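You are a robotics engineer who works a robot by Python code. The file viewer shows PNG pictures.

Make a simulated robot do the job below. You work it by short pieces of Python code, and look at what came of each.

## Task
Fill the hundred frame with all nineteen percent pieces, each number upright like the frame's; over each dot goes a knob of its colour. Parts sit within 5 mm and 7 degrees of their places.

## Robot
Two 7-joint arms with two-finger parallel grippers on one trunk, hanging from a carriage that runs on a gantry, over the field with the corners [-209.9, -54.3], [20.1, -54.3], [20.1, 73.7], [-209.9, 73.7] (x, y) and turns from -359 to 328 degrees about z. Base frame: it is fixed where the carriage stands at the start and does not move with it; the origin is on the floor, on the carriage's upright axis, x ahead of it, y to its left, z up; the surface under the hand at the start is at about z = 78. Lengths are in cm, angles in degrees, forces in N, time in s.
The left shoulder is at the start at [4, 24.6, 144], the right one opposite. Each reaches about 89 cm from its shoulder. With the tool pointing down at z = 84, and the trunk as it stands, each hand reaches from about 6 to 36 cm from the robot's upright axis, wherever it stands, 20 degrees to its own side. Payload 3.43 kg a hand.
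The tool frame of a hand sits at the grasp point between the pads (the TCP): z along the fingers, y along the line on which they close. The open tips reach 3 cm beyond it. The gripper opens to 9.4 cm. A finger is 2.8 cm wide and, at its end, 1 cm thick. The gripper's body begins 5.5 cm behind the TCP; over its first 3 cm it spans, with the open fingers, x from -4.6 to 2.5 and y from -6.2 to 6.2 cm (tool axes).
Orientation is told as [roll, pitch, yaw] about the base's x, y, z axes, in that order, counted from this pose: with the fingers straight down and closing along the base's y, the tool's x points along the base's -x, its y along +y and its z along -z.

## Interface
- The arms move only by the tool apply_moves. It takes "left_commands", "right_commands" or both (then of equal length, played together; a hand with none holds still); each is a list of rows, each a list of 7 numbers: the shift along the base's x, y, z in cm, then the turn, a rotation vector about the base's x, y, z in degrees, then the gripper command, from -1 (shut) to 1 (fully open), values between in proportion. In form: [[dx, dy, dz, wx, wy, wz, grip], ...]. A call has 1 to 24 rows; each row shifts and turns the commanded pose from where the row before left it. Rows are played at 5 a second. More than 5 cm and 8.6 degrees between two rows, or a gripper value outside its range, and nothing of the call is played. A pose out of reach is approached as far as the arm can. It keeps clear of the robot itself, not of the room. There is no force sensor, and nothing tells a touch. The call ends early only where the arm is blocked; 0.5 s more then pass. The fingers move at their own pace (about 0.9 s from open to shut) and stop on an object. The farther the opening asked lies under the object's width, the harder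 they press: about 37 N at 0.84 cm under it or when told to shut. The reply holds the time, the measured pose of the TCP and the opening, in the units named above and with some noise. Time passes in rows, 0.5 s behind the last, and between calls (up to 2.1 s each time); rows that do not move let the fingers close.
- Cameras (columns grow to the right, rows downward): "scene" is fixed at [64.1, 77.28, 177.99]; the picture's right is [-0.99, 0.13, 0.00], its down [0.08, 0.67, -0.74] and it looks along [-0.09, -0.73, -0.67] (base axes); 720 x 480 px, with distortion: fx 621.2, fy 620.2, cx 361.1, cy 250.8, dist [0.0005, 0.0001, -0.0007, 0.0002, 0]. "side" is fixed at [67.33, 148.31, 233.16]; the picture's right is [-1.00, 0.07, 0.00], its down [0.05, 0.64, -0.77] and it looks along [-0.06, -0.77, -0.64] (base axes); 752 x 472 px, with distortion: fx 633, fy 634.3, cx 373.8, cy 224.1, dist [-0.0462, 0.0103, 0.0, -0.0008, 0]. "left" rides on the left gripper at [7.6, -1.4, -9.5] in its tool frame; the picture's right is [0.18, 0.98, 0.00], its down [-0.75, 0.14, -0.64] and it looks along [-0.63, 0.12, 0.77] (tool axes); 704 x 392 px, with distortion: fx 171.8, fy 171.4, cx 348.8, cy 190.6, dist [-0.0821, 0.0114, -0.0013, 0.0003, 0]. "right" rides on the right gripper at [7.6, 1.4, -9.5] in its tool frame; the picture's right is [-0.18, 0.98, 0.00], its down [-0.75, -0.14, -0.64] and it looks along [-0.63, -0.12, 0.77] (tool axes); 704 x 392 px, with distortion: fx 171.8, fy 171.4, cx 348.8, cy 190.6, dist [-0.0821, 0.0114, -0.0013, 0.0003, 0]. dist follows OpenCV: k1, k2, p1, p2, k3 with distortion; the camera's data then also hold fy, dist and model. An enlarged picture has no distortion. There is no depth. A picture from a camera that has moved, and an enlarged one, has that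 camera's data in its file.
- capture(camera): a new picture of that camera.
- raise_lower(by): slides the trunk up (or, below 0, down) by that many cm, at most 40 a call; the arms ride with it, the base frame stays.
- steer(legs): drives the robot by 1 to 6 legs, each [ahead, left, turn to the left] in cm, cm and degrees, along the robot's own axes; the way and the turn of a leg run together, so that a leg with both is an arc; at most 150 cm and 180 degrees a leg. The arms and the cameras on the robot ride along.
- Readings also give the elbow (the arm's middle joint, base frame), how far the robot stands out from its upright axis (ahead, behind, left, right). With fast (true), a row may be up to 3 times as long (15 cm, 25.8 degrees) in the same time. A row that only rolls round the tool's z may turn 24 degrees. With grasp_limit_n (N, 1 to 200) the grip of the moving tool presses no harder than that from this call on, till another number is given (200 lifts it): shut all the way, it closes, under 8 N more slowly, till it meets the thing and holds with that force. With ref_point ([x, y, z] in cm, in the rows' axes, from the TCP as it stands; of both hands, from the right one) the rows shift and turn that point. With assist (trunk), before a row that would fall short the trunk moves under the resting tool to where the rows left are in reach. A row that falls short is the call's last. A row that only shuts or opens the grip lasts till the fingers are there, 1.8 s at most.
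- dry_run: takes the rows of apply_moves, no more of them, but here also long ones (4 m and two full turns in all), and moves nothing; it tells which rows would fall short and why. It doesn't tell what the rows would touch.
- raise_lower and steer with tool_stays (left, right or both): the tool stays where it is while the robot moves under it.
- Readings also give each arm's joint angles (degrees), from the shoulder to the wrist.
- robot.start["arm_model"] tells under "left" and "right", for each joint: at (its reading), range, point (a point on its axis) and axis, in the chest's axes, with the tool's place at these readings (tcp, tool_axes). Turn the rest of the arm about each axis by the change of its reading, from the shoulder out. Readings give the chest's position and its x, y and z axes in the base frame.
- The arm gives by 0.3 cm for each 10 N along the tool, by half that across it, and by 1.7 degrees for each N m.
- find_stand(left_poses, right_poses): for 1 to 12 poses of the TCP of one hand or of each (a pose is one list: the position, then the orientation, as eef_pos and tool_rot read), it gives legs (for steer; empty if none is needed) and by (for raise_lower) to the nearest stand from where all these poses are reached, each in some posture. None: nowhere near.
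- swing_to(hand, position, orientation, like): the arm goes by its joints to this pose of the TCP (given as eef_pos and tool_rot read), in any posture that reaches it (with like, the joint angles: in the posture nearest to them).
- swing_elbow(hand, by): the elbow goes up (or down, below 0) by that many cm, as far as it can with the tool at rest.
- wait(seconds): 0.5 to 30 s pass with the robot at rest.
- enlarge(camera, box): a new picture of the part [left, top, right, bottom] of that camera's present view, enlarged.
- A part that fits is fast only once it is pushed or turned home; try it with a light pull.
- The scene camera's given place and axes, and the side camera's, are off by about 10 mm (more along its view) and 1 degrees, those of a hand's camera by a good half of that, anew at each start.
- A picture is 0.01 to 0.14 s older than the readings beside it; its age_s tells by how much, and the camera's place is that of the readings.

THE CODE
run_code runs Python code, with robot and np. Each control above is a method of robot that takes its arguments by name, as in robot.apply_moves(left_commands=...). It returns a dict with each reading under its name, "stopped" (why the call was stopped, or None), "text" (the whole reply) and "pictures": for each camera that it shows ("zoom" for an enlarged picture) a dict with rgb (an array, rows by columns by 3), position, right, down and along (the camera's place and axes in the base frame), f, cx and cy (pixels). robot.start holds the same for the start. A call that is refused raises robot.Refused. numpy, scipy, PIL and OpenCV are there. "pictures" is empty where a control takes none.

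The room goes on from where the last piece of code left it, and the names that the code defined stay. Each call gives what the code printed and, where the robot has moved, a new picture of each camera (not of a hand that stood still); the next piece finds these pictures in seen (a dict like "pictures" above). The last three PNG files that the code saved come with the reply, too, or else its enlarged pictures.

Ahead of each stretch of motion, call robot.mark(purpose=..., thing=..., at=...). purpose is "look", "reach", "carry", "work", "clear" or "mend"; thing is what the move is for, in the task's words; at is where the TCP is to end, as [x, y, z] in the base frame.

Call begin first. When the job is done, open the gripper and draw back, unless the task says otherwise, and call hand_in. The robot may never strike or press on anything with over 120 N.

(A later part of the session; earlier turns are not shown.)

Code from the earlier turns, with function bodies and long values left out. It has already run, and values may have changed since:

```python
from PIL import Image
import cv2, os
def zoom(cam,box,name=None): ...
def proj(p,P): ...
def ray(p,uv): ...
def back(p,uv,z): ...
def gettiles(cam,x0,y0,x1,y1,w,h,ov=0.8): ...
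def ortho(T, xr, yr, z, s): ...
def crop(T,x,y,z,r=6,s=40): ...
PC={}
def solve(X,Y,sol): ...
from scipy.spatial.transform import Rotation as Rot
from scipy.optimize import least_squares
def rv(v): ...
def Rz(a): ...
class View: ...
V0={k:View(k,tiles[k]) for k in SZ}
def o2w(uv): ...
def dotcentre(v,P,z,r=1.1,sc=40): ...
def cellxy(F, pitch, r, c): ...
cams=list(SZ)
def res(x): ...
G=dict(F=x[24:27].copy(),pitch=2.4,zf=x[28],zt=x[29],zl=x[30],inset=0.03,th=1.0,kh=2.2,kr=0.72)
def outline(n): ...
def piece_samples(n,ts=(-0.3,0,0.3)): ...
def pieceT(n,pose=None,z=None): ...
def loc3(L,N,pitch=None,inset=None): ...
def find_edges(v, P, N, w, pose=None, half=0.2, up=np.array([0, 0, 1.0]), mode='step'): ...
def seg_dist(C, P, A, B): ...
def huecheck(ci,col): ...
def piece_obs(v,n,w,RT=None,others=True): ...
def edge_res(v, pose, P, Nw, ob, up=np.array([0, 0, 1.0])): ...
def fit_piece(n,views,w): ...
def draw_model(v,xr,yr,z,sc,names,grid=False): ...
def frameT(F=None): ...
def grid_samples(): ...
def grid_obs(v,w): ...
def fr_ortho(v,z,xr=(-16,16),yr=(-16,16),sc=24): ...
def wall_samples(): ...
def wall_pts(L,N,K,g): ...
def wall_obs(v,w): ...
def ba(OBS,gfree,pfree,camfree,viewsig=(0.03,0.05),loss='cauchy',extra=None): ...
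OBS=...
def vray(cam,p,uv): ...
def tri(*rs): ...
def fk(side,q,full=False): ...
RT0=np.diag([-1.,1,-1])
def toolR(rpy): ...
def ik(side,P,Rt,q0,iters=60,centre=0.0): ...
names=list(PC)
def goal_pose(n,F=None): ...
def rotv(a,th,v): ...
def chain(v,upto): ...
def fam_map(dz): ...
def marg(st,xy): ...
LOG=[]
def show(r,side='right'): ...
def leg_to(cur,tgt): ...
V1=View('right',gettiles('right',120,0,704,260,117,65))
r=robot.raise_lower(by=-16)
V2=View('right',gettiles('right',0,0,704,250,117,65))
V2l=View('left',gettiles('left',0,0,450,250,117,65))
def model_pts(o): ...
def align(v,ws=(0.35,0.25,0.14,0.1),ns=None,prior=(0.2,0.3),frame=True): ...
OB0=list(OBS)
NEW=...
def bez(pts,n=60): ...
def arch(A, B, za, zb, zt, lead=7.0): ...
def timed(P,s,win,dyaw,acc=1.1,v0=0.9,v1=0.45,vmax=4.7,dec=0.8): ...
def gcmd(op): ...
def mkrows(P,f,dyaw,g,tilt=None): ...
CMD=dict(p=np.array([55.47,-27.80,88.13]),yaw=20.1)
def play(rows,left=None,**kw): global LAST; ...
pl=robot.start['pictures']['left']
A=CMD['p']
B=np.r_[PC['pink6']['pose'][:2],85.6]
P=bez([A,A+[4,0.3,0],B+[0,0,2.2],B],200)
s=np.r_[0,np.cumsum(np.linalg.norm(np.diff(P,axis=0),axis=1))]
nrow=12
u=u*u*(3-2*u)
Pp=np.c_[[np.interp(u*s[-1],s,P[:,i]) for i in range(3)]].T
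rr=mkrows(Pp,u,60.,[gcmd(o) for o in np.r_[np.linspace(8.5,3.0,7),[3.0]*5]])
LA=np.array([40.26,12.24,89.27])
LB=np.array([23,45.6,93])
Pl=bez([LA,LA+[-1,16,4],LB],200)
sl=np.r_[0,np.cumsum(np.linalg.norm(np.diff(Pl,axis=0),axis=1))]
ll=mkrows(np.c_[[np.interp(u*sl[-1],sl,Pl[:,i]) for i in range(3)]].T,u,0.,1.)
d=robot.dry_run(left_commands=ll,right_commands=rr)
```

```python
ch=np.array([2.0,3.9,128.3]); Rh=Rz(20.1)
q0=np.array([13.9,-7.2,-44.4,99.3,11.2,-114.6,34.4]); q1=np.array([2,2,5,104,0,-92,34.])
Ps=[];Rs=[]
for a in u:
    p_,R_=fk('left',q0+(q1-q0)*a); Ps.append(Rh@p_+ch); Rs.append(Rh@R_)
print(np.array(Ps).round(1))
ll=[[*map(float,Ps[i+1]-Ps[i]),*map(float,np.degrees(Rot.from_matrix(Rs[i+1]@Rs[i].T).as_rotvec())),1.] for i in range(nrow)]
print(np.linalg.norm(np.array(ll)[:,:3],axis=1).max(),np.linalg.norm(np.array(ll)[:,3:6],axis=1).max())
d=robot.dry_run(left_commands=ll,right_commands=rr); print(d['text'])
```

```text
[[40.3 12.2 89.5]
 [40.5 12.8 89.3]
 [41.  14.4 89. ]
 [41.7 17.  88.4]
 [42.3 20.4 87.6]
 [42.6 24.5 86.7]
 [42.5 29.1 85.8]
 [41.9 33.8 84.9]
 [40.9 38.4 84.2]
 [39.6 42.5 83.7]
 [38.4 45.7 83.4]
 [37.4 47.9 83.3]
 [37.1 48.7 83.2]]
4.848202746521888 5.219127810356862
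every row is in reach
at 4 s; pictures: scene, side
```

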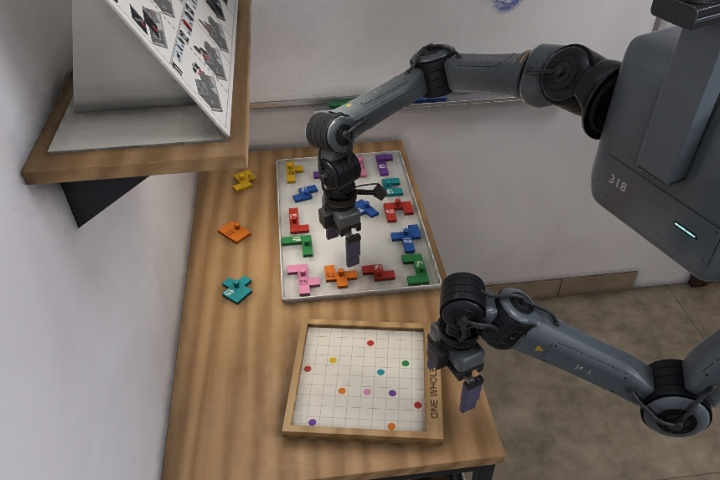

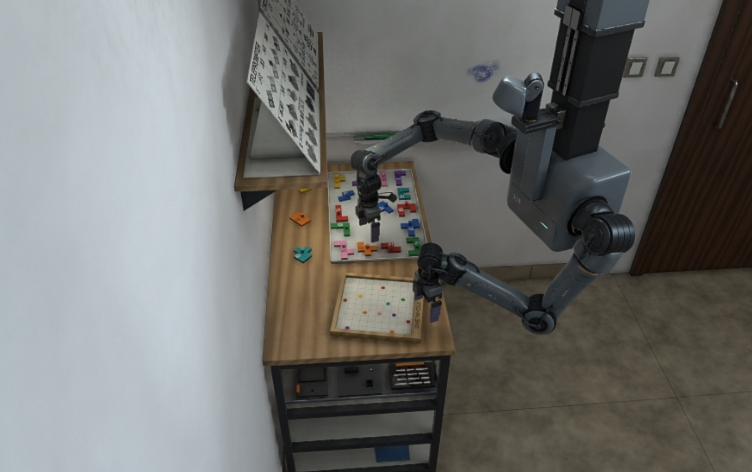

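```python
q1=np.array([-10,2,0,128,0,-96,34.])
Ps=[];Rs=[]
for a in u:
    p_,R_=fk('left',q0+(q1-q0)*a); Ps.append(Rh@p_+ch); Rs.append(Rh@R_)
print(np.array(Ps).round(1)[::2])
ll=[[*map(float,Ps[i+1]-Ps[i]),*map(float,np.degrees(Rot.from_matrix(Rs[i+1]@Rs[i].T).as_rotvec())),1.] for i in range(nrow)]
d=robot.dry_run(left_commands=ll,right_commands=rr); print(d['text'])
if d['text'].startswith('every row'):
    robot.mark(purpose='reach',thing='pink 6% piece',at=[float(a) for a in B])
    r=play(rr,left=ll); print(r['text'])
```

```text
[[40.3 12.2 89.5]
 [40.5 13.9 89.5]
 [40.5 18.7 89.4]
 [39.4 25.9 89.3]
 [36.8 33.8 89.6]
 [33.7 40.  90.4]
 [32.3 42.3 91. ]]
every row is in reach
t 7.2 stopped None pos [64.73, -26.91, 85.73] rot [-0.3, 0.2, 80.1] open 2.94 q [59.3, 61.5, -71.5, 71.1, -76.7, -10.8, 35.9] chest [2.08, 4.0, 127.84]
   rows 12 cmd [ 64.595 -27.028  85.6  ] 80.1 err [0.14 0.12 0.13]
clock: 7.2
left_eef_pos: [32.32, 42.38, 90.93]
left_tool_rot: [-11.0, -19.3, 55.4]
left_opening: 9.38
left_joint angles: [-8.7, 9.9, -8.3, 128.1, 21.1, -97.0, 24.3]
left_elbow: [-6.27, 32.94, 94.32]
right_eef_pos: [64.73, -26.91, 85.73]
right_tool_rot: [-0.3, 0.2, 80.1]
right_opening: 2.94
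right_joint angles: [59.3, 61.5, -71.5, 71.1, -76.7, -10.8, 35.9]
right_elbow: [39.51, -38.53, 118.88]
left joints allow a turn about the tool's z of: [190.0, -170.0]
right joints allow a turn about the tool's z of: [140.0, -220.0]
trunk travel left (down, up): [-43.3, 34.8]
robot x, y, heading: [1.67, 4.2, 19.9]
stands out: [53.6, 9.4, 36.0, 60.1]
chest position: [2.08, 4.0, 127.84]
chest axes: [[0.9389, 0.3441, 0.0], [-0.3441, 0.9389, 0.0], [0.0, 0.0, 1.0]]
at 7 s; pictures: scene, right, left, side
```

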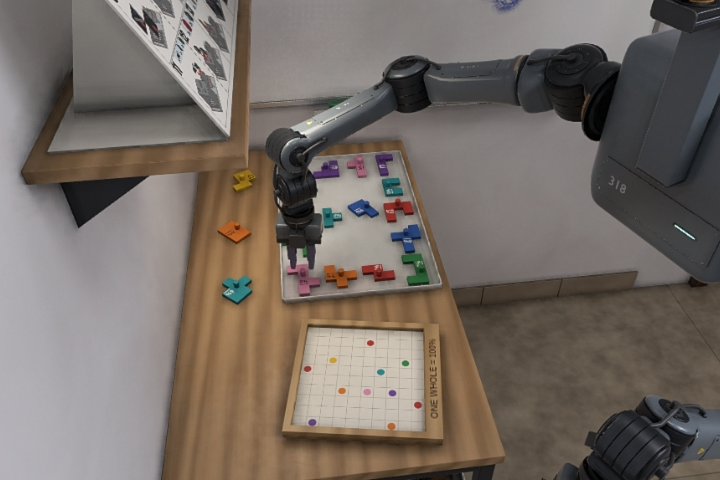

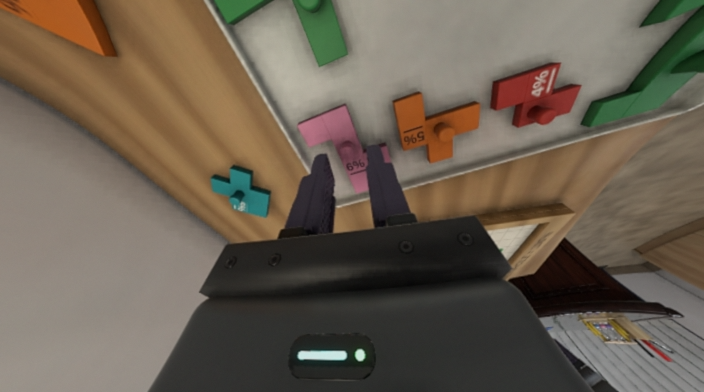

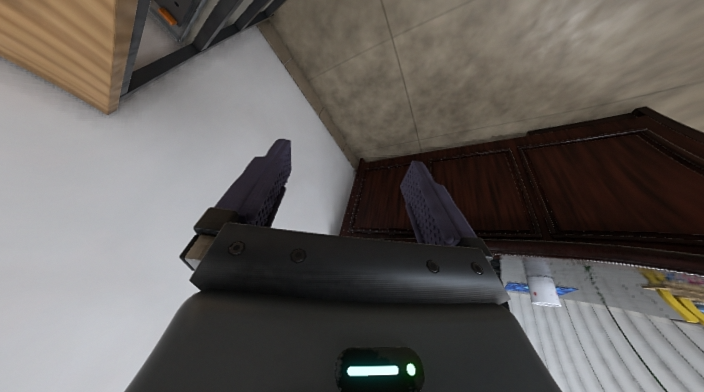

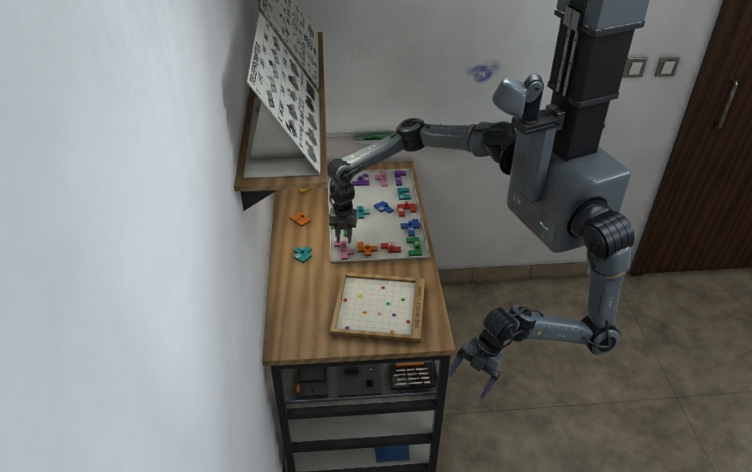

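```python
V3=View('right',gettiles('right',130,0,704,250,117,65))
print(V3.C0, V3.C0-toolR(LAST['right_tool_rot'])@np.array([7.6,1.4,-9.5]))
NEW+=align(V3)
RES=ba(OB0+NEW,['F','zf','zt','zl','inset','hin','hout','hbot','zw'],names,cams,viewsig=(0.05,0.05))
for v in (V0['right'],V0['left'],V1,V2,V2l,V3): print(v.d)
print(PC['pink6']['pose'])
def tips_overlay(cam,box,r,name,mag=2):
    p=zoom(cam,box); v=View(cam,[p]); im=cv2.resize(p['rgb'],None,fx=mag,fy=mag,interpolation=cv2.INTER_CUBIC)
    t=np.array(r['right_eef_pos']); Rt=toolR(r['right_tool_rot']); h=r['right_opening']/2
    for sy in (1,-1):
        for Q in (np.array([[a,sy*b,3] for a,b in ((-1.3,h),(1.3,h),(1.3,h+1),(-1.3,h+1))]),np.array([[a,sy*h,b] for a,b in ((-1.3,3),(1.3,3),(1.3,0),(-1.3,0))])):
            cv2.polylines(im,[np.round(((v.nproj(Q@Rt.T+t)*p['f']+[p['cx'],p['cy']])*mag+(mag-1)/2)*16).astype(np.int32)],True,(255,255,0),1,cv2.LINE_AA,4)
    Image.fromarray(im).save(name)
tips_overlay('right',[290,120,407,185],LAST,'a.png')
tips_overlay('scene',[245,220,365,300],LAST,'b.png')
```

```text
[ 61.78 -34.26  95.14] [ 64.509 -27.055  85.621]
align right [ 0.058  0.291 -0.062  0.084 -0.243  0.029] 187 0.0117
scene [ 0.596 -0.787  0.738  0.495 -0.44   0.368] [0.147 0.166 0.152 0.009 0.063 0.057]
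side [-0.149 -0.692  0.486  0.244  0.232  0.061] [0.249 0.175 0.149 0.01  0.066 0.055]
left [-0.283 -0.231  0.524 -0.277  0.041  0.192] [0.059 0.145 0.176 0.037 0.065 0.073]
right [-0.117  0.151  0.353  0.125 -0.076  0.178] [0.049 0.144 0.174 0.026 0.06  0.07 ]
F [ 54.97    2.859 -10.736] [0.055 0.052 0.085]
zf 79.536 [0.218]
zt 79.51 [0.218]
zl 79.004 [0.219]
inset 0.038 [0.001]
hin 12.198 [0.003]
hout 13.499 [0.003]
hbot 15.184 [0.004]
zw 80.5 [0.218]
scene 902 med 0.0079; side 854 med 0.0109; left 943 med 0.008; right 1962 med 0.0095; 
[-0.026  0.047 -0.073  0.046  0.017 -0.043]
[ 0.058  0.023  0.01  -0.009 -0.03   0.006]
[ 0.018 -0.06   0.145  0.051  0.015 -0.029]
[-0.012  0.011 -0.033  0.026  0.058  0.03 ]
[-0.044 -0.051 -0.019  0.004  0.028 -0.009]
[ 0.012  0.041 -0.038  0.032 -0.149  0.038]
[ 64.743 -27.219 -89.907]
at 7 s; pictures: a.png, b.png
```

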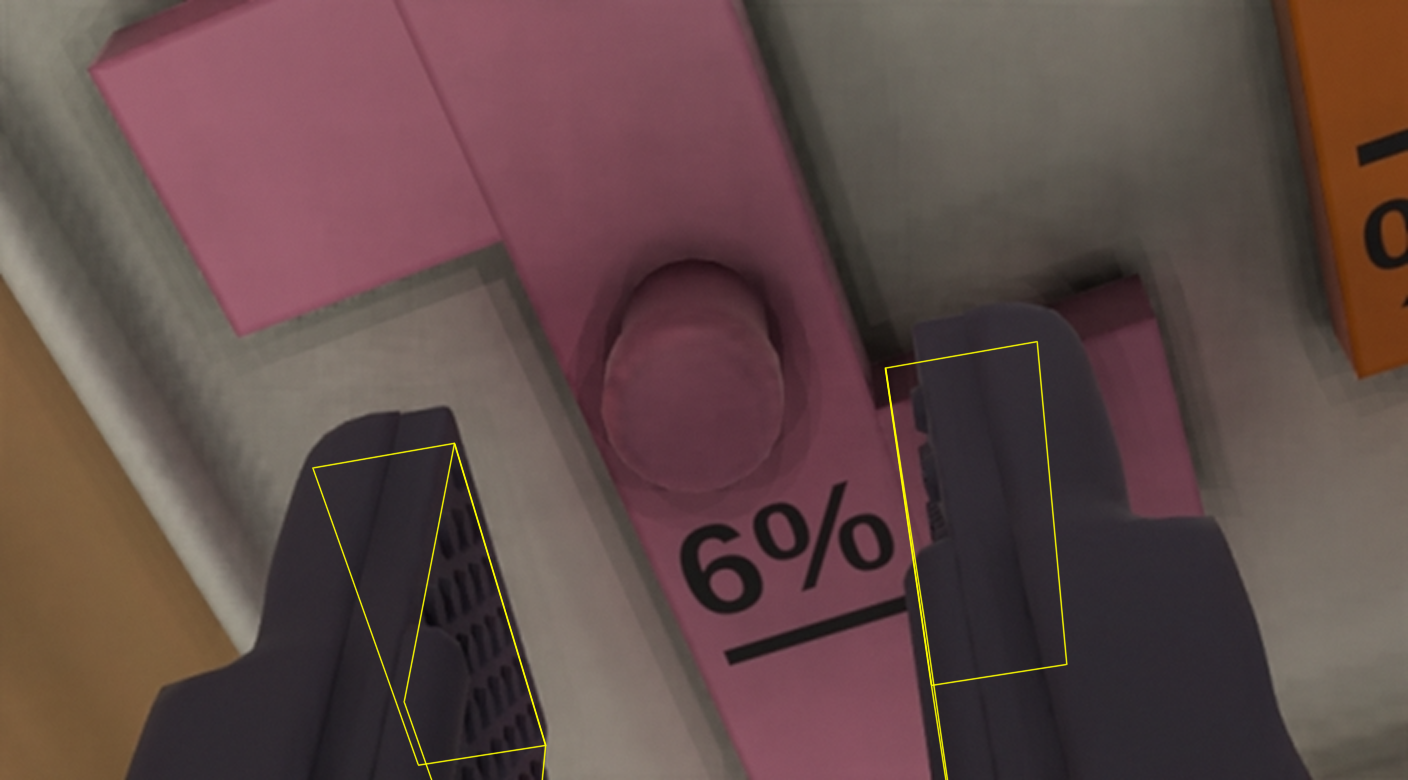

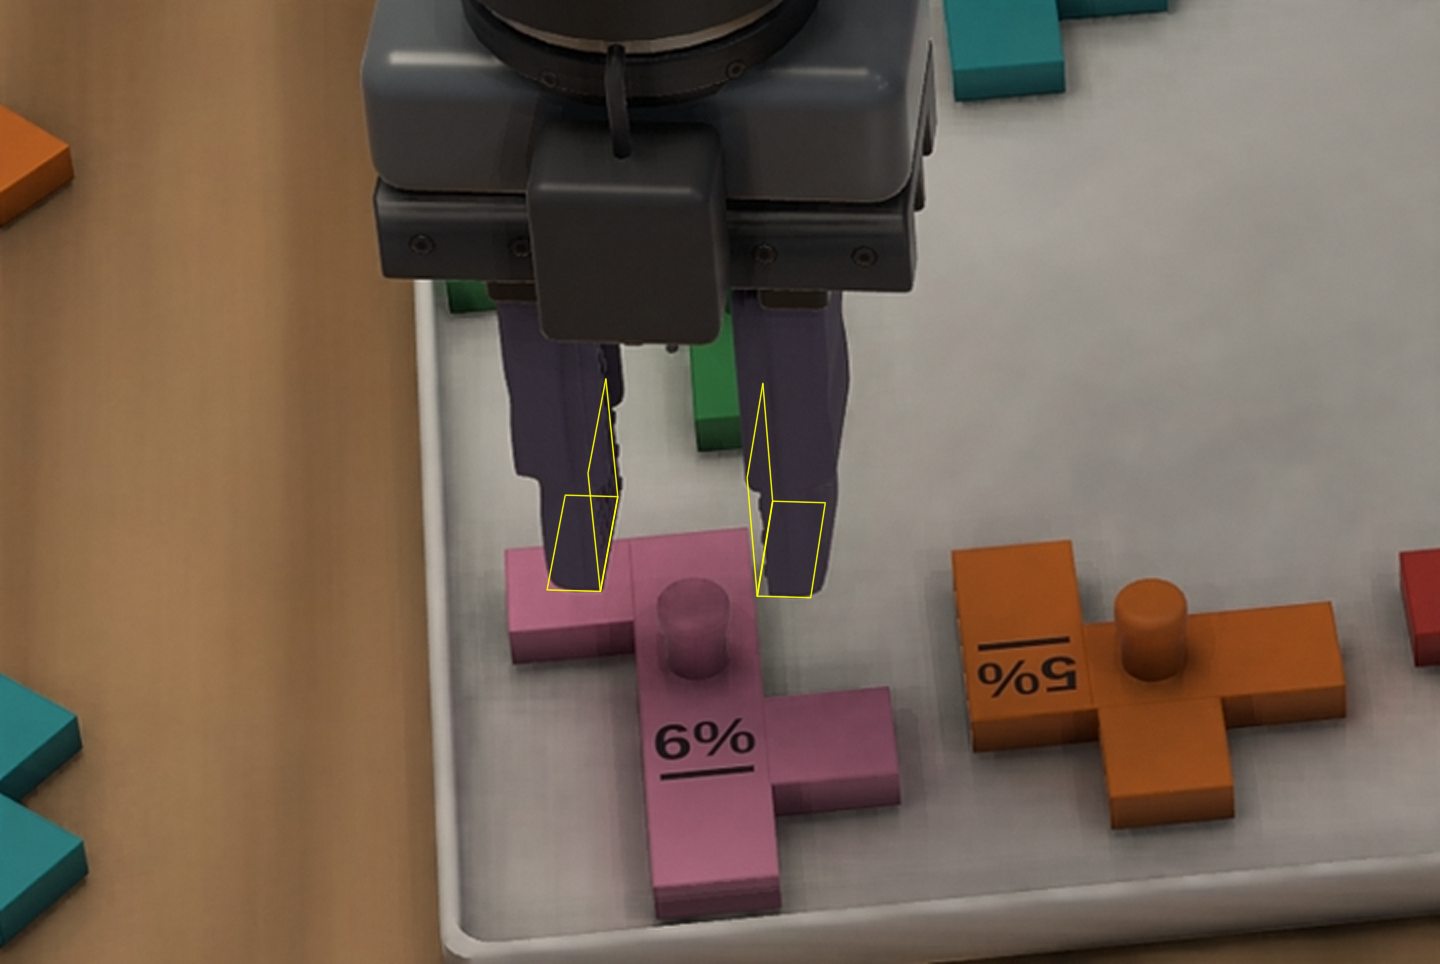

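```python
for nm,v in (('V1',V1),('V2',V2),('V3',V3)):
    print(nm,np.unique(np.array([np.r_[p['position'],p['right'],p['along']] for p in v.T]),axis=0))
pp=LAST['pictures']['right']; print(pp['position'],pp['right'],pp['along'],pp['age_s'])
print(seen['right']['position'],seen['right']['right'],seen['right']['along'])
a=np.array([-0.1838,0.9830,0]); a/=np.linalg.norm(a); al=np.r_[np.array([-0.9830,-0.1838])*np.sqrt(1-0.7667**2),0.7667]
RM=np.stack([a,np.cross(al,a),al],1); CM=np.array([7.6,1.42,-9.5]); print(RM)
def tool_of(v,true=False):
    R0,C0=v.R0,v.C0
    if true: R0,C0=rv(v.d[3:])@R0,C0+v.d[:3]
    Rt=R0@RM.T; return C0-Rt@CM,Rt
def rpy(Rt): return Rot.from_matrix(Rt@RT0).as_euler('xyz',degrees=True)
for v in (V0['right'],V1,V2,View('right',[pp]),V3):
    t,Rt=tool_of(v); print(t,rpy(Rt))
```

```text
V1 [[ 47.74  -29.02  113.53   -0.165   0.986  -0.003   0.633   0.104  -0.767]]
V2 [[ 47.83  -29.05   97.73   -0.165   0.986  -0.002   0.634   0.105  -0.766]]
V3 [[ 61.78  -34.26   95.14   -0.937   0.35   -0.004   0.226   0.598  -0.769]]
Traceback (most recent call last):
  File "code25", line 4, in <module>
    pp=LAST['pictures']['right']; print(pp['position'],pp['right'],pp['along'],pp['age_s'])
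       ~~~~~~~~~~~~~~~~^^^^^^^^^
KeyError: 'right'
at 7 s; pictures: none, as the robot has not moved
```

```python
print(LAST['pictures'].keys(), seen.keys())
a=np.array([-0.1838,0.9830,0]); a/=np.linalg.norm(a); al=np.r_[np.array([-0.9830,-0.1838])*np.sqrt(1-0.7667**2),0.7667]
RM=np.stack([a,np.cross(al,a),al],1); CM=np.array([7.6,1.42,-9.5]); print(RM)
def tool_of(v,true=False):
    R0,C0=v.R0,v.C0
    if true: R0,C0=rv(v.d[3:])@R0,C0+v.d[:3]
    Rt=R0@RM.T; return C0-Rt@CM,Rt
def rpy(Rt): return Rot.from_matrix(Rt@RT0).as_euler('xyz',degrees=True)
for v in (V0['right'],V1,V2,V3,View('right',[robot.capture(camera='right')['pictures']['right']])):
    t,Rt=tool_of(v); print(t,rpy(Rt))
```

```text
dict_keys([]) dict_keys(['scene', 'right', 'left', 'side'])
[[-0.184 -0.754 -0.631]
 [ 0.983 -0.141 -0.118]
 [ 0.    -0.642  0.767]]
[ 39.269 -48.262 104.241] [-0.092  0.008  0.022]
[ 55.364 -27.771 104.025] [-0.168  0.071 20.106]
[ 55.468 -27.786  88.238] [-0.096 -0.046 20.087]
[ 64.503 -27.061  85.611] [-0.173  0.248 80.129]
[ 64.503 -27.061  85.611] [-0.173  0.248 80.129]
at 7 s; pictures: none, as the robot has not moved
```

```python
RES=ba(OB0+NEW,['F','zf','zt','zl','inset','hin','hout','hbot','zw'],names,cams,viewsig=(0.08,0.08))
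t,Rt=tool_of(V3,True); print(t,rpy(Rt),PC['pink6']['pose'])
tip=t+Rt[:,2]*2.3; TIP=0.35
dl=np.r_[PC['pink6']['pose'][:2]-tip[:2],G['zt']+TIP+3-t[2]]; print(dl)
g=gcmd(3.0)
rows=[[dl[0]*.6,dl[1]*.6,dl[2]*.3,0,0,0,g],[dl[0]*.4,dl[1]*.4,dl[2]*.4,0,0,0,g],[0,0,dl[2]*.22,0,0,0,g],[0,0,dl[2]*.08,0,0,0,g],[0,0,0,0,0,0,-1]]
rows=[[float(a) for a in q] for q in rows]
robot.mark(purpose='reach',thing='pink 6% piece',at=[float(a) for a in CMD['p']+dl])
r=play(rows,grasp_limit_n=18)
V4=View('right',gettiles('right',180,20,520,240,117,65))
tips_overlay('right',[290,120,407,185],LAST,'a.png')
tips_overlay('scene',[245,230,365,310],LAST,'b.png')
```

```text
scene [ 0.609 -0.759  0.713  0.495 -0.444  0.364] [0.177 0.173 0.159 0.009 0.076 0.069]
side [-0.131 -0.666  0.462  0.243  0.228  0.057] [0.296 0.18  0.156 0.01  0.079 0.065]
left [-0.242 -0.218  0.528 -0.273  0.045  0.185] [0.089 0.152 0.187 0.057 0.085 0.094]
right [-0.083  0.154  0.361  0.115 -0.074  0.172] [0.074 0.15  0.184 0.041 0.076 0.087]
F [ 54.968   2.899 -10.73 ] [0.079 0.076 0.102]
zf 79.535 [0.22]
zt 79.508 [0.22]
zl 79.003 [0.221]
inset 0.038 [0.001]
hin 12.198 [0.003]
hout 13.498 [0.003]
hbot 15.184 [0.004]
zw 80.499 [0.22]
scene 902 med 0.0079; side 854 med 0.011; left 943 med 0.008; right 1962 med 0.0095; 
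[ 64.558 -26.995  85.583] [-0.331  0.168 80.161] [ 64.743 -27.178 -89.907]
[ 0.173 -0.174 -2.725]
t 9.5 stopped None pos [64.74, -27.18, 83.02] rot [-0.3, 0.2, 80.1] open 1.27 q [57.3, 59.6, -72.3, 67.4, -73.4, -10.7, 33.7] chest [2.08, 4.0, 127.84]
   rows 5 cmd [ 64.768 -27.201  82.875] 80.1 err [-0.03  0.02  0.15]
at 10 s; pictures: scene, right, side, a.png, b.png
```

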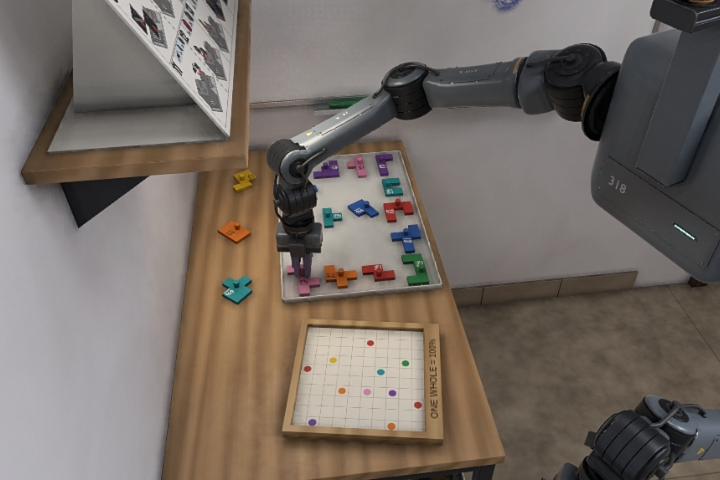

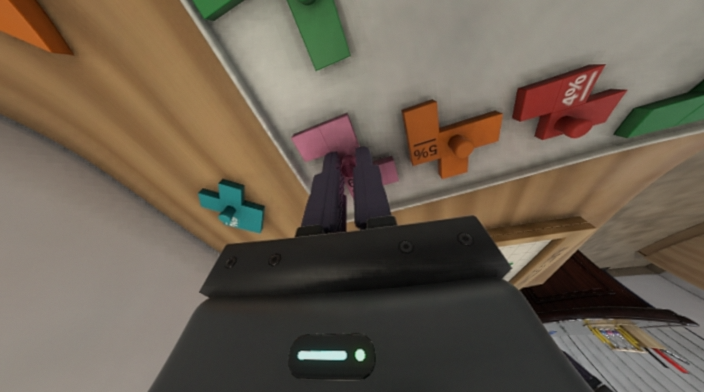

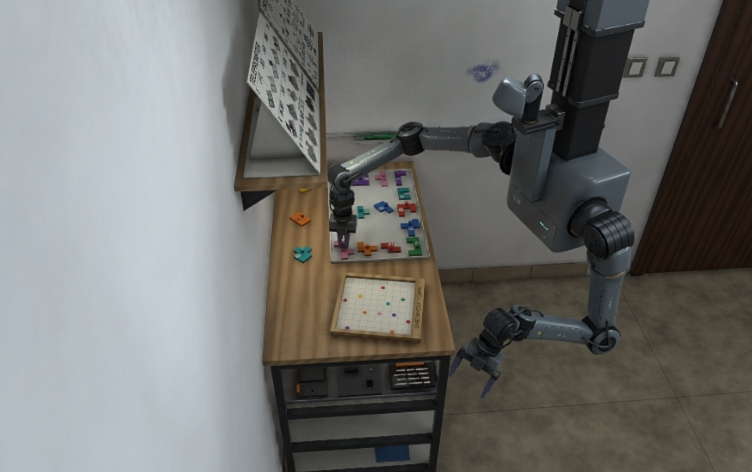

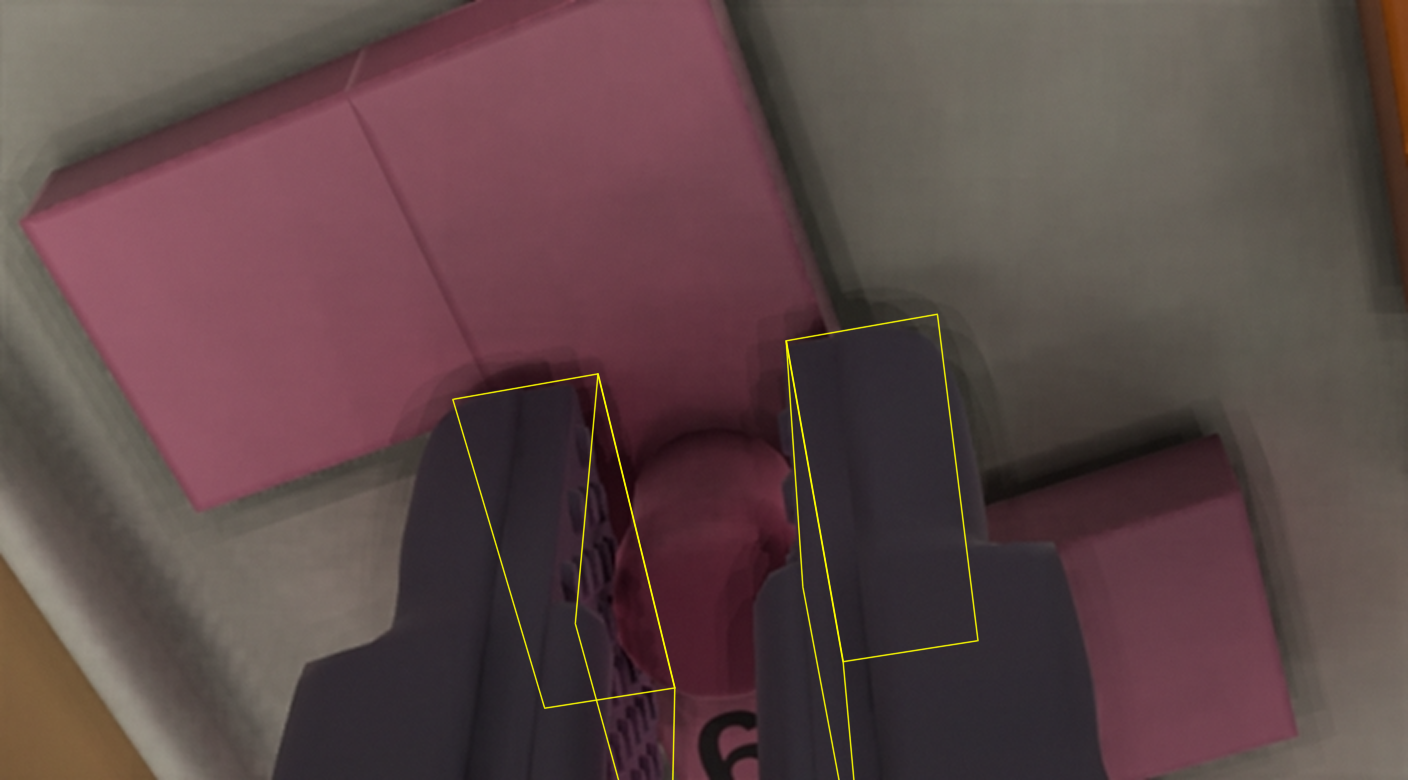

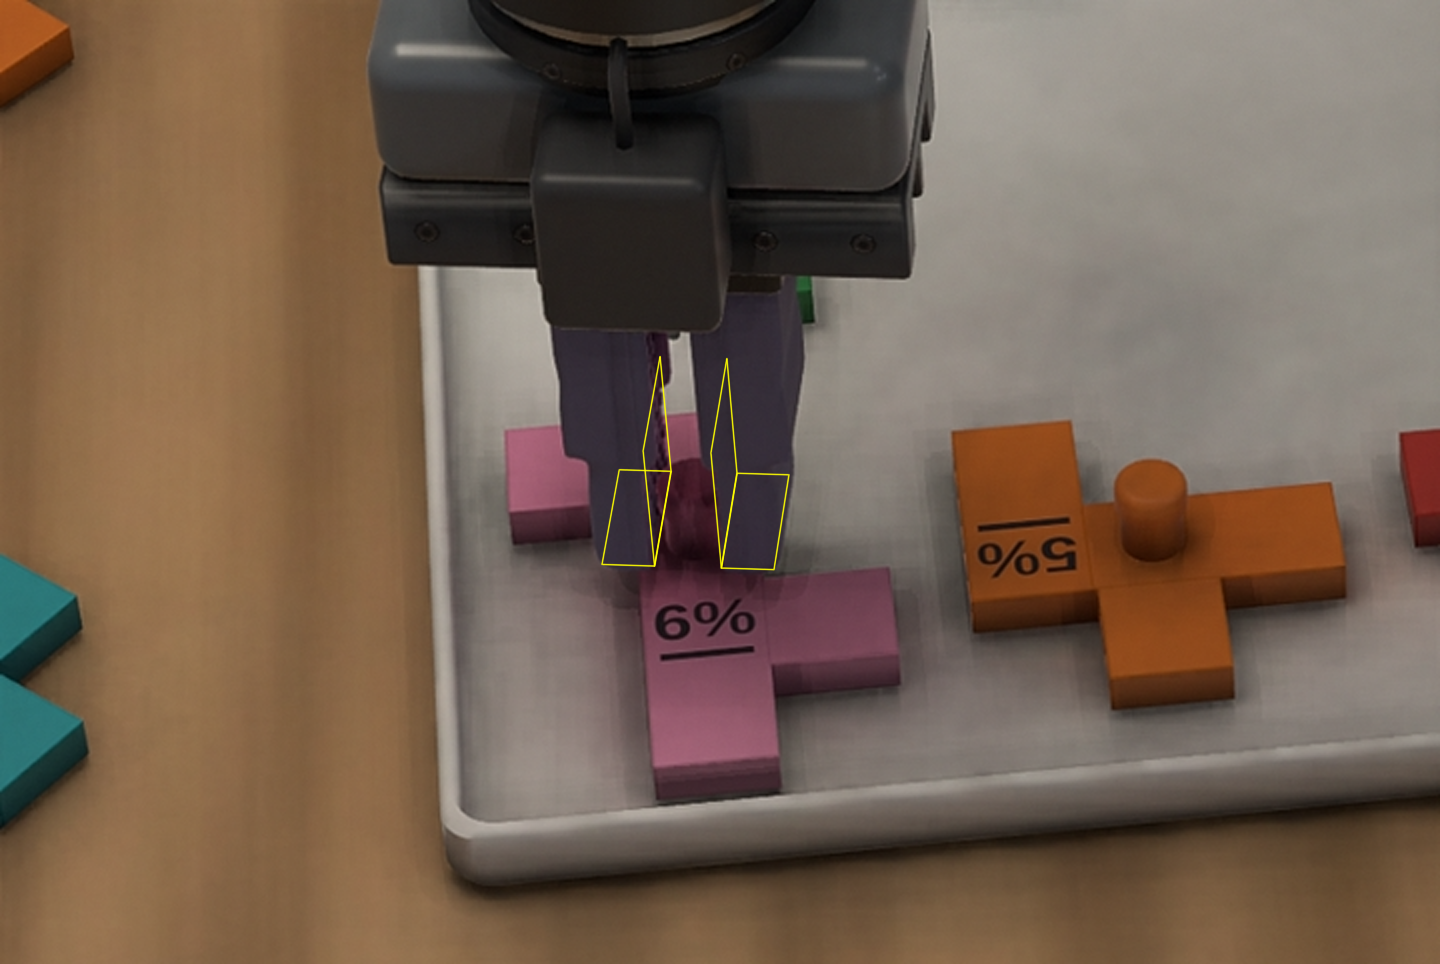

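```python
def pT(p6): return rv([p6[3],p6[4],0])@Rz(p6[5]),np.array(p6[:3])
def p6_of(R,t):
    zc=R[:,2]; ax=np.cross([0,0,1.],zc); s=np.linalg.norm(ax); w=np.degrees(np.arcsin(s))*ax/max(s,1e-12); M=rv(-w)@R
    return np.r_[t,w[:2],np.degrees(np.arctan2(M[1,0],M[0,0]))]
def rest6(n):
    R,t=pieceT(n); return np.r_[t,0,0,PC[n]['pose'][2]]
def boxes_for(tool,op,P6):
    t,Rt=tool; h=op/2; Bx=[]
    for sy in (1,-1):
        for z0,z1,a,b in ((1.2,3.1,h-0.1,h+1.15),(-5.5,1.6,h-0.2,h+2.0)):
            Bx.append(('g',Rt,t,np.array([-1.55,min(sy*a,sy*b),z0]),np.array([1.55,max(sy*a,sy*b),z1])))
    Bx.append(('g',Rt,t,np.array([-2.6,-5.2,-12]),np.array([2.6,5.2,-5.35])))
    Bx.append(('g',Rt,t,np.array([-4.8,-2,-11]),np.array([-2.5,2,-6])))
    Bx.append(('s',Rt,t,np.array([-4.2,-4.2,-24]),np.array([4.2,4.2,-11])))
    Bx.append(('s',Rt,t,np.array([3,-0.5,-13]),np.array([9.8,3.4,-8])))
    for n,p in P6.items():
        R,tt=pT(p); Bx.append(('k',R,tt,np.array([-.7,-.7,0.05]),np.array([.7,.7,1.6])))
        if p[2]>rest6(n)[2]+0.25 or PC[n].get('held'):
            for r,c in PC[n]['cells']: Bx.append((n,R,tt,np.array([-r*2.4-1.2,-c*2.4-1.2,-1.]),np.array([-r*2.4+1.2,-c*2.4+1.2,0])))
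    return Bx
def hidden(P,C,Bx,skip,m=0.1):
    H=np.zeros(len(P),bool)
    for tag,R,t,lo,hi in Bx:
        if tag in skip: continue
        o=(P-t)@R; d=(C-P)@R; d=np.where(abs(d)<1e-9,1e-9,d); mm=np.array([m,m,0])
        t1=(lo-mm-o)/d; t2=(hi+mm-o)/d; tn=np.minimum(t1,t2).max(1); tf=np.maximum(t1,t2).min(1)
        H|=(tn<tf)&(tf>1e-3)&(tn<1)
    return H
def obs_piece(v,n,p6,w,Bx):
    R,t=pT(p6); L,N,K=piece_samples(n,(-0.33,-0.11,0.11,0.33)) if 'S4' not in PC[n] else PC[n]['S4']; PC[n]['S4']=(L,N,K)
    Pl,Nl=loc3(L,N); P=Pl@R.T+t; Nw=Nl@R.T; pose=v.pose(); C=pose[1]
    ok=~hidden(P,C,Bx,(n,'s') if v.cam=='right' else (n,),0.12+w*.5)
    if w>0.15: ok&=~K
    ok&=v.margin(v.nproj(P,pose)).max(0)>3
    if ok.sum()<1: return None
    L,N,P,Nw=L[ok],N[ok],P[ok],Nw[ok]
    ob,so,gs,ci,co,ok=find_edges(v,P,Nw,w,pose,half=0.17,up=R[:,2])
    ok&=huecheck(ci,PC[n]['col'])&(gs>50)
    if ok.sum()<1: return None
    return dict(v=v,n=n,L=L[ok],N=N[ok],ob=ob[ok],so=so[ok],gs=gs[ok],sig=sigma(v,P[ok],C))
def sigma(v,P,C):
    d=np.linalg.norm(P-C,axis=1)
    return 0.004+0.0003*d*d/(C[2]-P[:,2]) if v.cam in('left','right') else np.full(len(P),0.014)
def sub(o,k): return {a:(b[k] if isinstance(b,np.ndarray) else b) for a,b in o.items()}
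def obs_frame(v,w,Bx):
    out=[]; C=v.pose()[1]
    for o in (grid_obs(v,w),wall_obs(v,w)):
        if len(o['L'])==0: continue
        P,Nw=model_pts(o); k=~hidden(P,C,Bx,('s',) if v.cam=='right' else (),0.45)
        if o['n']=='grid':
            occ=[c for n in PC if PC[n].get('placed') for c in PC[n]['gcells']]
            if occ:
                oc=np.array([[4.5-r,4.5-c] for r,c in occ]); k&=np.abs(o['L'][:,None]-oc[None]).max(2).min(1)>0.6
        o['sig']=sigma(v,P,C)*(1 if o['n']=='grid' else 1.5)
        if k.sum(): out.append(sub(o,k))
    return out
def solve_state(views,hv,op,P6,free6,free3,fixed,frame,ws=(0.35,0.22,0.13,0.09),pri6=(0.5,1.0),vsig=(0.12,0.15),verbose=True):
    # P6: poses of the pieces; free6 wholly free, free3 free in their plane
    P6={n:p.copy() for n,p in P6.items()}; Pin={n:p.copy() for n,p in P6.items()}; F0=G['F'].copy()
    for w in ws:
        Bx=boxes_for(tool_of(hv,True),op,P6); O=[]
        for v in views:
            if frame: O+=obs_frame(v,w,Bx)
            O+=[o for o in (obs_piece(v,n,P6[n],w if n in free6 or v is hv else min(w,0.22),Bx) for n in list(free6)+list(free3)+list(fixed)) if o]
        idx={};x=[];x0=[];ps=[]
        def add(k,val,v0,sg): idx[k]=np.arange(len(x),len(x)+len(val)); x.extend(val); x0.extend(v0); ps.extend(sg)
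        add('v',hv.d,np.zeros(6),[vsig[0]]*3+[vsig[1]]*3)
        if frame: add('F',G['F'],F0,[0.03,0.03,0.1])
        for n in free6: add(n,P6[n],Pin[n],[pri6[0]]*3+[pri6[1]]*2+[4])
        for n in free3: add(n,P6[n][[0,1,5]],Pin[n][[0,1,5]],[0.05,0.05,0.7])
        x=np.array(x,float);x0=np.array(x0);ps=np.array(ps)
        def getp(x,n):
            if n in free6: return x[idx[n]]
            p=P6[n].copy()
            if n in free3: p[[0,1,5]]=x[idx[n]]
            return p
        def one(x,o):
            v=o['v']; pose=v.pose(None,x[idx['v']]) if v is hv else v.pose(); n=o['n']; up=np.array([0,0,1.])
            if n in('grid','wall'):
                g=dict(G,F=x[idx['F']])
                if n=='wall': P,Nw=wall_pts(o['L'],o['N'],o['K'],g)
                else:
                    R,t=frameT(g['F']); Pl,Nl=loc3(o['L'],o['N'],None,0); P=Pl@R.T+t+[0,0,G['zf']]; Nw=Nl@R.T
            else:
                R,t=pT(getp(x,n)); Pl,Nl=loc3(o['L'],o['N']); P=Pl@R.T+t; Nw=Nl@R.T; up=R[:,2]
            return edge_res(v,pose,P,Nw,o['ob'],up)/o['sig']
        for it in range(6):
            H=np.diag(1/ps**2); b=(x-x0)/ps**2; cs=max(1.5,w/0.06*(0.5**it)*4)
            for o in O:
                ks=(['v'] if o['v'] is hv else [])+['F' if o['n'] in('grid','wall') else o['n']]; I=[idx[k] for k in ks if k in idx]
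                r=one(x,o); o['r']=r*o['sig']
                if not I: continue
                I=np.concatenate(I); J=np.zeros((len(r),len(I)))
                for j,i in enumerate(I):
                    y=x.copy(); y[i]+=1e-5; J[:,j]=(one(y,o)-r)/1e-5
                W=0.4/(1+(r/cs)**2); H[np.ix_(I,I)]+=J.T@(J*W[:,None]); b[I]+=J.T@(r*W)
            x=x-np.linalg.solve(H,b)
        hv.d=x[idx['v']].copy()
        if frame: G['F']=x[idx['F']].copy()
        for n in list(free6)+list(free3): P6[n]=getp(x,n).copy()
    sd=np.sqrt(np.diag(np.linalg.inv(H)))
    if verbose:
        print('  view d',hv.d,'F',G['F'])
        for n in free6: print('  ',n,P6[n],'sd',sd[idx[n]],[(o['v'].cam,len(o['r']),round(float(np.median(abs(o['r']))),3),int((abs(o['r'])>0.04).sum())) for o in O if o['n']==n])
    return P6,O
def scene_tiles_at(P,rad=7):
    v=V0['scene']; c=v.nproj(np.array([P[0],P[1],P[2]]))*621+[361.1,250.8]
    x=int(np.clip(c[0]-60,0,600)); y=int(np.clip(c[1]-40,0,400)); return [zoom('scene',[x,y,x+120,y+80])]
def overlay(v,P6,ns,ctr,z,rad=9,sc=36,O=None):
    o=draw_model(v,(ctr[0]-rad,ctr[0]+rad),(ctr[1]-rad,ctr[1]+rad),z,sc,[(n,pT(P6[n])) for n in ns])
    if O:
        for q in O:
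            if q['v'] is v:
                Q=v.back(q['ob'],z)
                for a,r in zip(Q,q['r']): cv2.circle(o,(int((ctr[1]+rad-a[1])*sc*16),int((ctr[0]+rad-a[0])*sc*16)),32,(0,255,0) if abs(r)<0.03 else (255,0,255),-1,cv2.LINE_AA,4)
    return o
def intray(): return [n for n in names if not PC[n].get('placed') and not PC[n].get('held')]
def after_grasp(n,hv=None):
    global HOLD
    hv=hv or View('right',gettiles('right',160,10,560,235,117,65))
    p=rest6(n); sv=View('scene',scene_tiles_at(p)); PC[n]['held']=True
    oth=[m for m in intray() if np.linalg.norm(PC[m]['pose'][:2]-p[:2])<32]
    P6={m:rest6(m) for m in oth+[n]}
    P6,O=solve_state([hv,sv],hv,LAST['right_opening'],P6,[n],[],oth,False)
    t,Rt=tool_of(hv,True); R,tp=pT(P6[n]); HOLD=dict(n=n,R=Rt.T@R,t=Rt.T@(tp-t),p6=P6[n],tool=(t,Rt),cmd=CMD['p'].copy(),yaw=CMD['yaw'])
    print('  moved by grasp',P6[n]-p,'in hand',HOLD['t'],'tool',t-CMD['p'],rpy(Rt)-[0,0,(CMD['yaw']+180)%360-180])
    KEEP.append(dict(kind='grasp',hv=hv,O=O,cmd=CMD['p'].copy(),yaw=CMD['yaw'],hold=HOLD['t'].copy()))
    Image.fromarray(np.hstack([overlay(v,P6,P6,p,p[2],O=O) for v in (hv,sv)])).save('g.png')
KEEP=[]
after_grasp('pink6',V4)
```

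```text
view d [-0.079 -0.012 -0.08  -0.014  0.057 -0.012] F [ 54.968   2.899 -10.73 ]
   pink6 [ 64.749 -27.182  79.49   -0.011  -0.392 -90.057] sd [0.006 0.007 0.01  0.164 0.188 0.082] [('right', 21, 0.004, 1), ('scene', 32, 0.007, 4)]
  moved by grasp [ 0.006 -0.004 -0.018 -0.011 -0.392 -0.15 ] in hand [ 0.022 -0.032  3.423] tool [-0.059  0.064  0.038] [-0.261  0.254  0.028]
at 10 s; pictures: g.png
```

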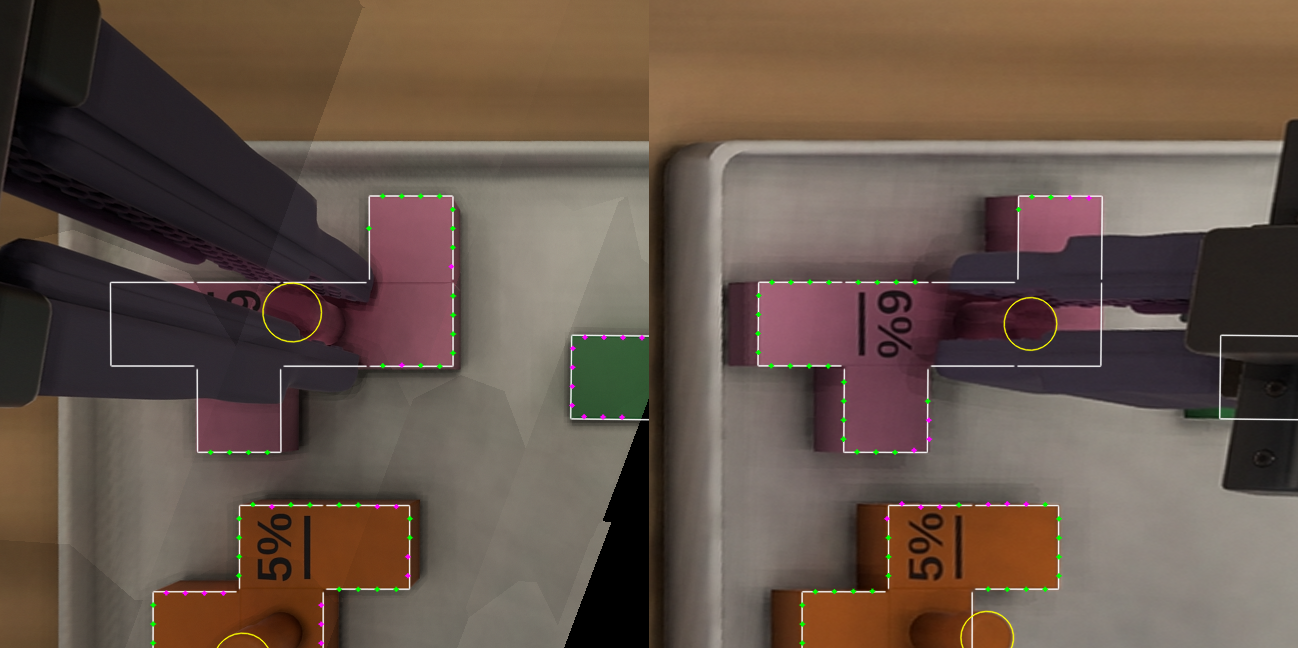

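```python
O=KEEP[-1]['O']
for o in O:
    if o['n'] in('orange5','green5','red4'): print(o['v'].cam,o['n'],o['r'].round(3))
p=PC['orange5']['pose']; a=V4.ortho((p[0]-4,p[0]+4),(p[1]-4.5,p[1]+4.5),G['zt'],90)
p=PC['green5']['pose']; b=V4.ortho((p[0]-2,p[0]+6),(p[1]-3,p[1]+4.5),G['zt'],90)
Image.fromarray(np.clip(np.hstack([a,b])*1.5,0,255).astype(np.uint8)).save('a.png')
```

```text
right green5 [-0.048 -0.038 -0.038 -0.036 -0.036 -0.051 -0.051 -0.051 -0.051 -0.067 -0.063 -0.063]
right orange5 [ 0.011  0.011  0.008  0.017  0.014  0.019 -0.038  0.024  0.007 -0.052 -0.052 -0.051 -0.046 -0.046  0.01   0.01  -0.031 -0.031  0.014  0.015  0.004  0.002
  0.     0.001 -0.004 -0.004 -0.004 -0.003 -0.038 -0.04  -0.038 -0.033 -0.009 -0.008  0.004  0.005  0.005  0.004  0.007  0.007  0.008 -0.008 -0.008 -0.01
 -0.01 ]
right red4 [-0.032]
scene orange5 [ 0.041  0.003 -0.001 -0.     0.014 -0.045 -0.049  0.047  0.012  0.012  0.014  0.014  0.027  0.039  0.047  0.031 -0.002  0.005  0.002  0.    -0.006 -0.01
 -0.008 -0.011  0.019  0.014  0.005  0.    -0.002 -0.003 -0.001  0.     0.012  0.012  0.011  0.007 -0.003 -0.003 -0.001 -0.006 -0.003 -0.004  0.002  0.   ]
scene red4 [0.048]
Traceback (most recent call last):
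  File "code29", line 7, in <module>
    Image.fromarray(np.clip(np.hstack([a,b])*1.5,0,255).astype(np.uint8)).save('a.png')
                            ~~~~~~~~~^^^^^^^
ValueError: all the input array dimensions except for the concatenation axis must match exactly, but along dimension 0, the array at index 0 has size 720 and the array at index 1 has size 721
at 10 s; pictures: none, as the robot has not moved
```

```python
Image.fromarray(np.clip(np.hstack([a[:720],b[:720]])*1.5,0,255).astype(np.uint8)).save('a.png')
def profiles(v,n,p6,name):
    R,t=pT(p6); L,N,K=piece_samples(n,(0.11,)); Pl,Nl=loc3(L,N); P=Pl@R.T+t; Nw=Nl@R.T; C=v.pose()[1]
    s=np.arange(-0.25,0.2501,0.0025); a=np.linspace(-.2,.2,40); ims=[]
    for i in range(len(P)):
        Q=P[i]+Nw[i]*s[None,:,None]+np.cross([0,0,1],Nw[i])*a[:,None,None]
        im,ok=v.sample(v.nproj(Q)); im=np.clip(im*1.6,0,255).astype(np.uint8).copy(); im[:8,100]=255; im[-3:]=0
        d=C-P[i]; im=np.hstack([im,np.zeros((40,70,3),np.uint8)]); cv2.putText(im,'%.0f'%np.degrees(np.arctan2(d@Nw[i],d[2])),(205,25),0,0.5,(255,255,255)); ims.append(im)
    return np.vstack(ims)
ims=[profiles(V4,'orange5',rest6('orange5'),''),profiles(V4,'green5',rest6('green5'),''),profiles(V2,'orange5',rest6('orange5'),''),profiles(V0['scene'],'orange5',rest6('orange5'),'')]
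Image.fromarray(np.hstack(ims)).save('b.png')
```

```text
at 10 s; pictures: a.png, b.png
```

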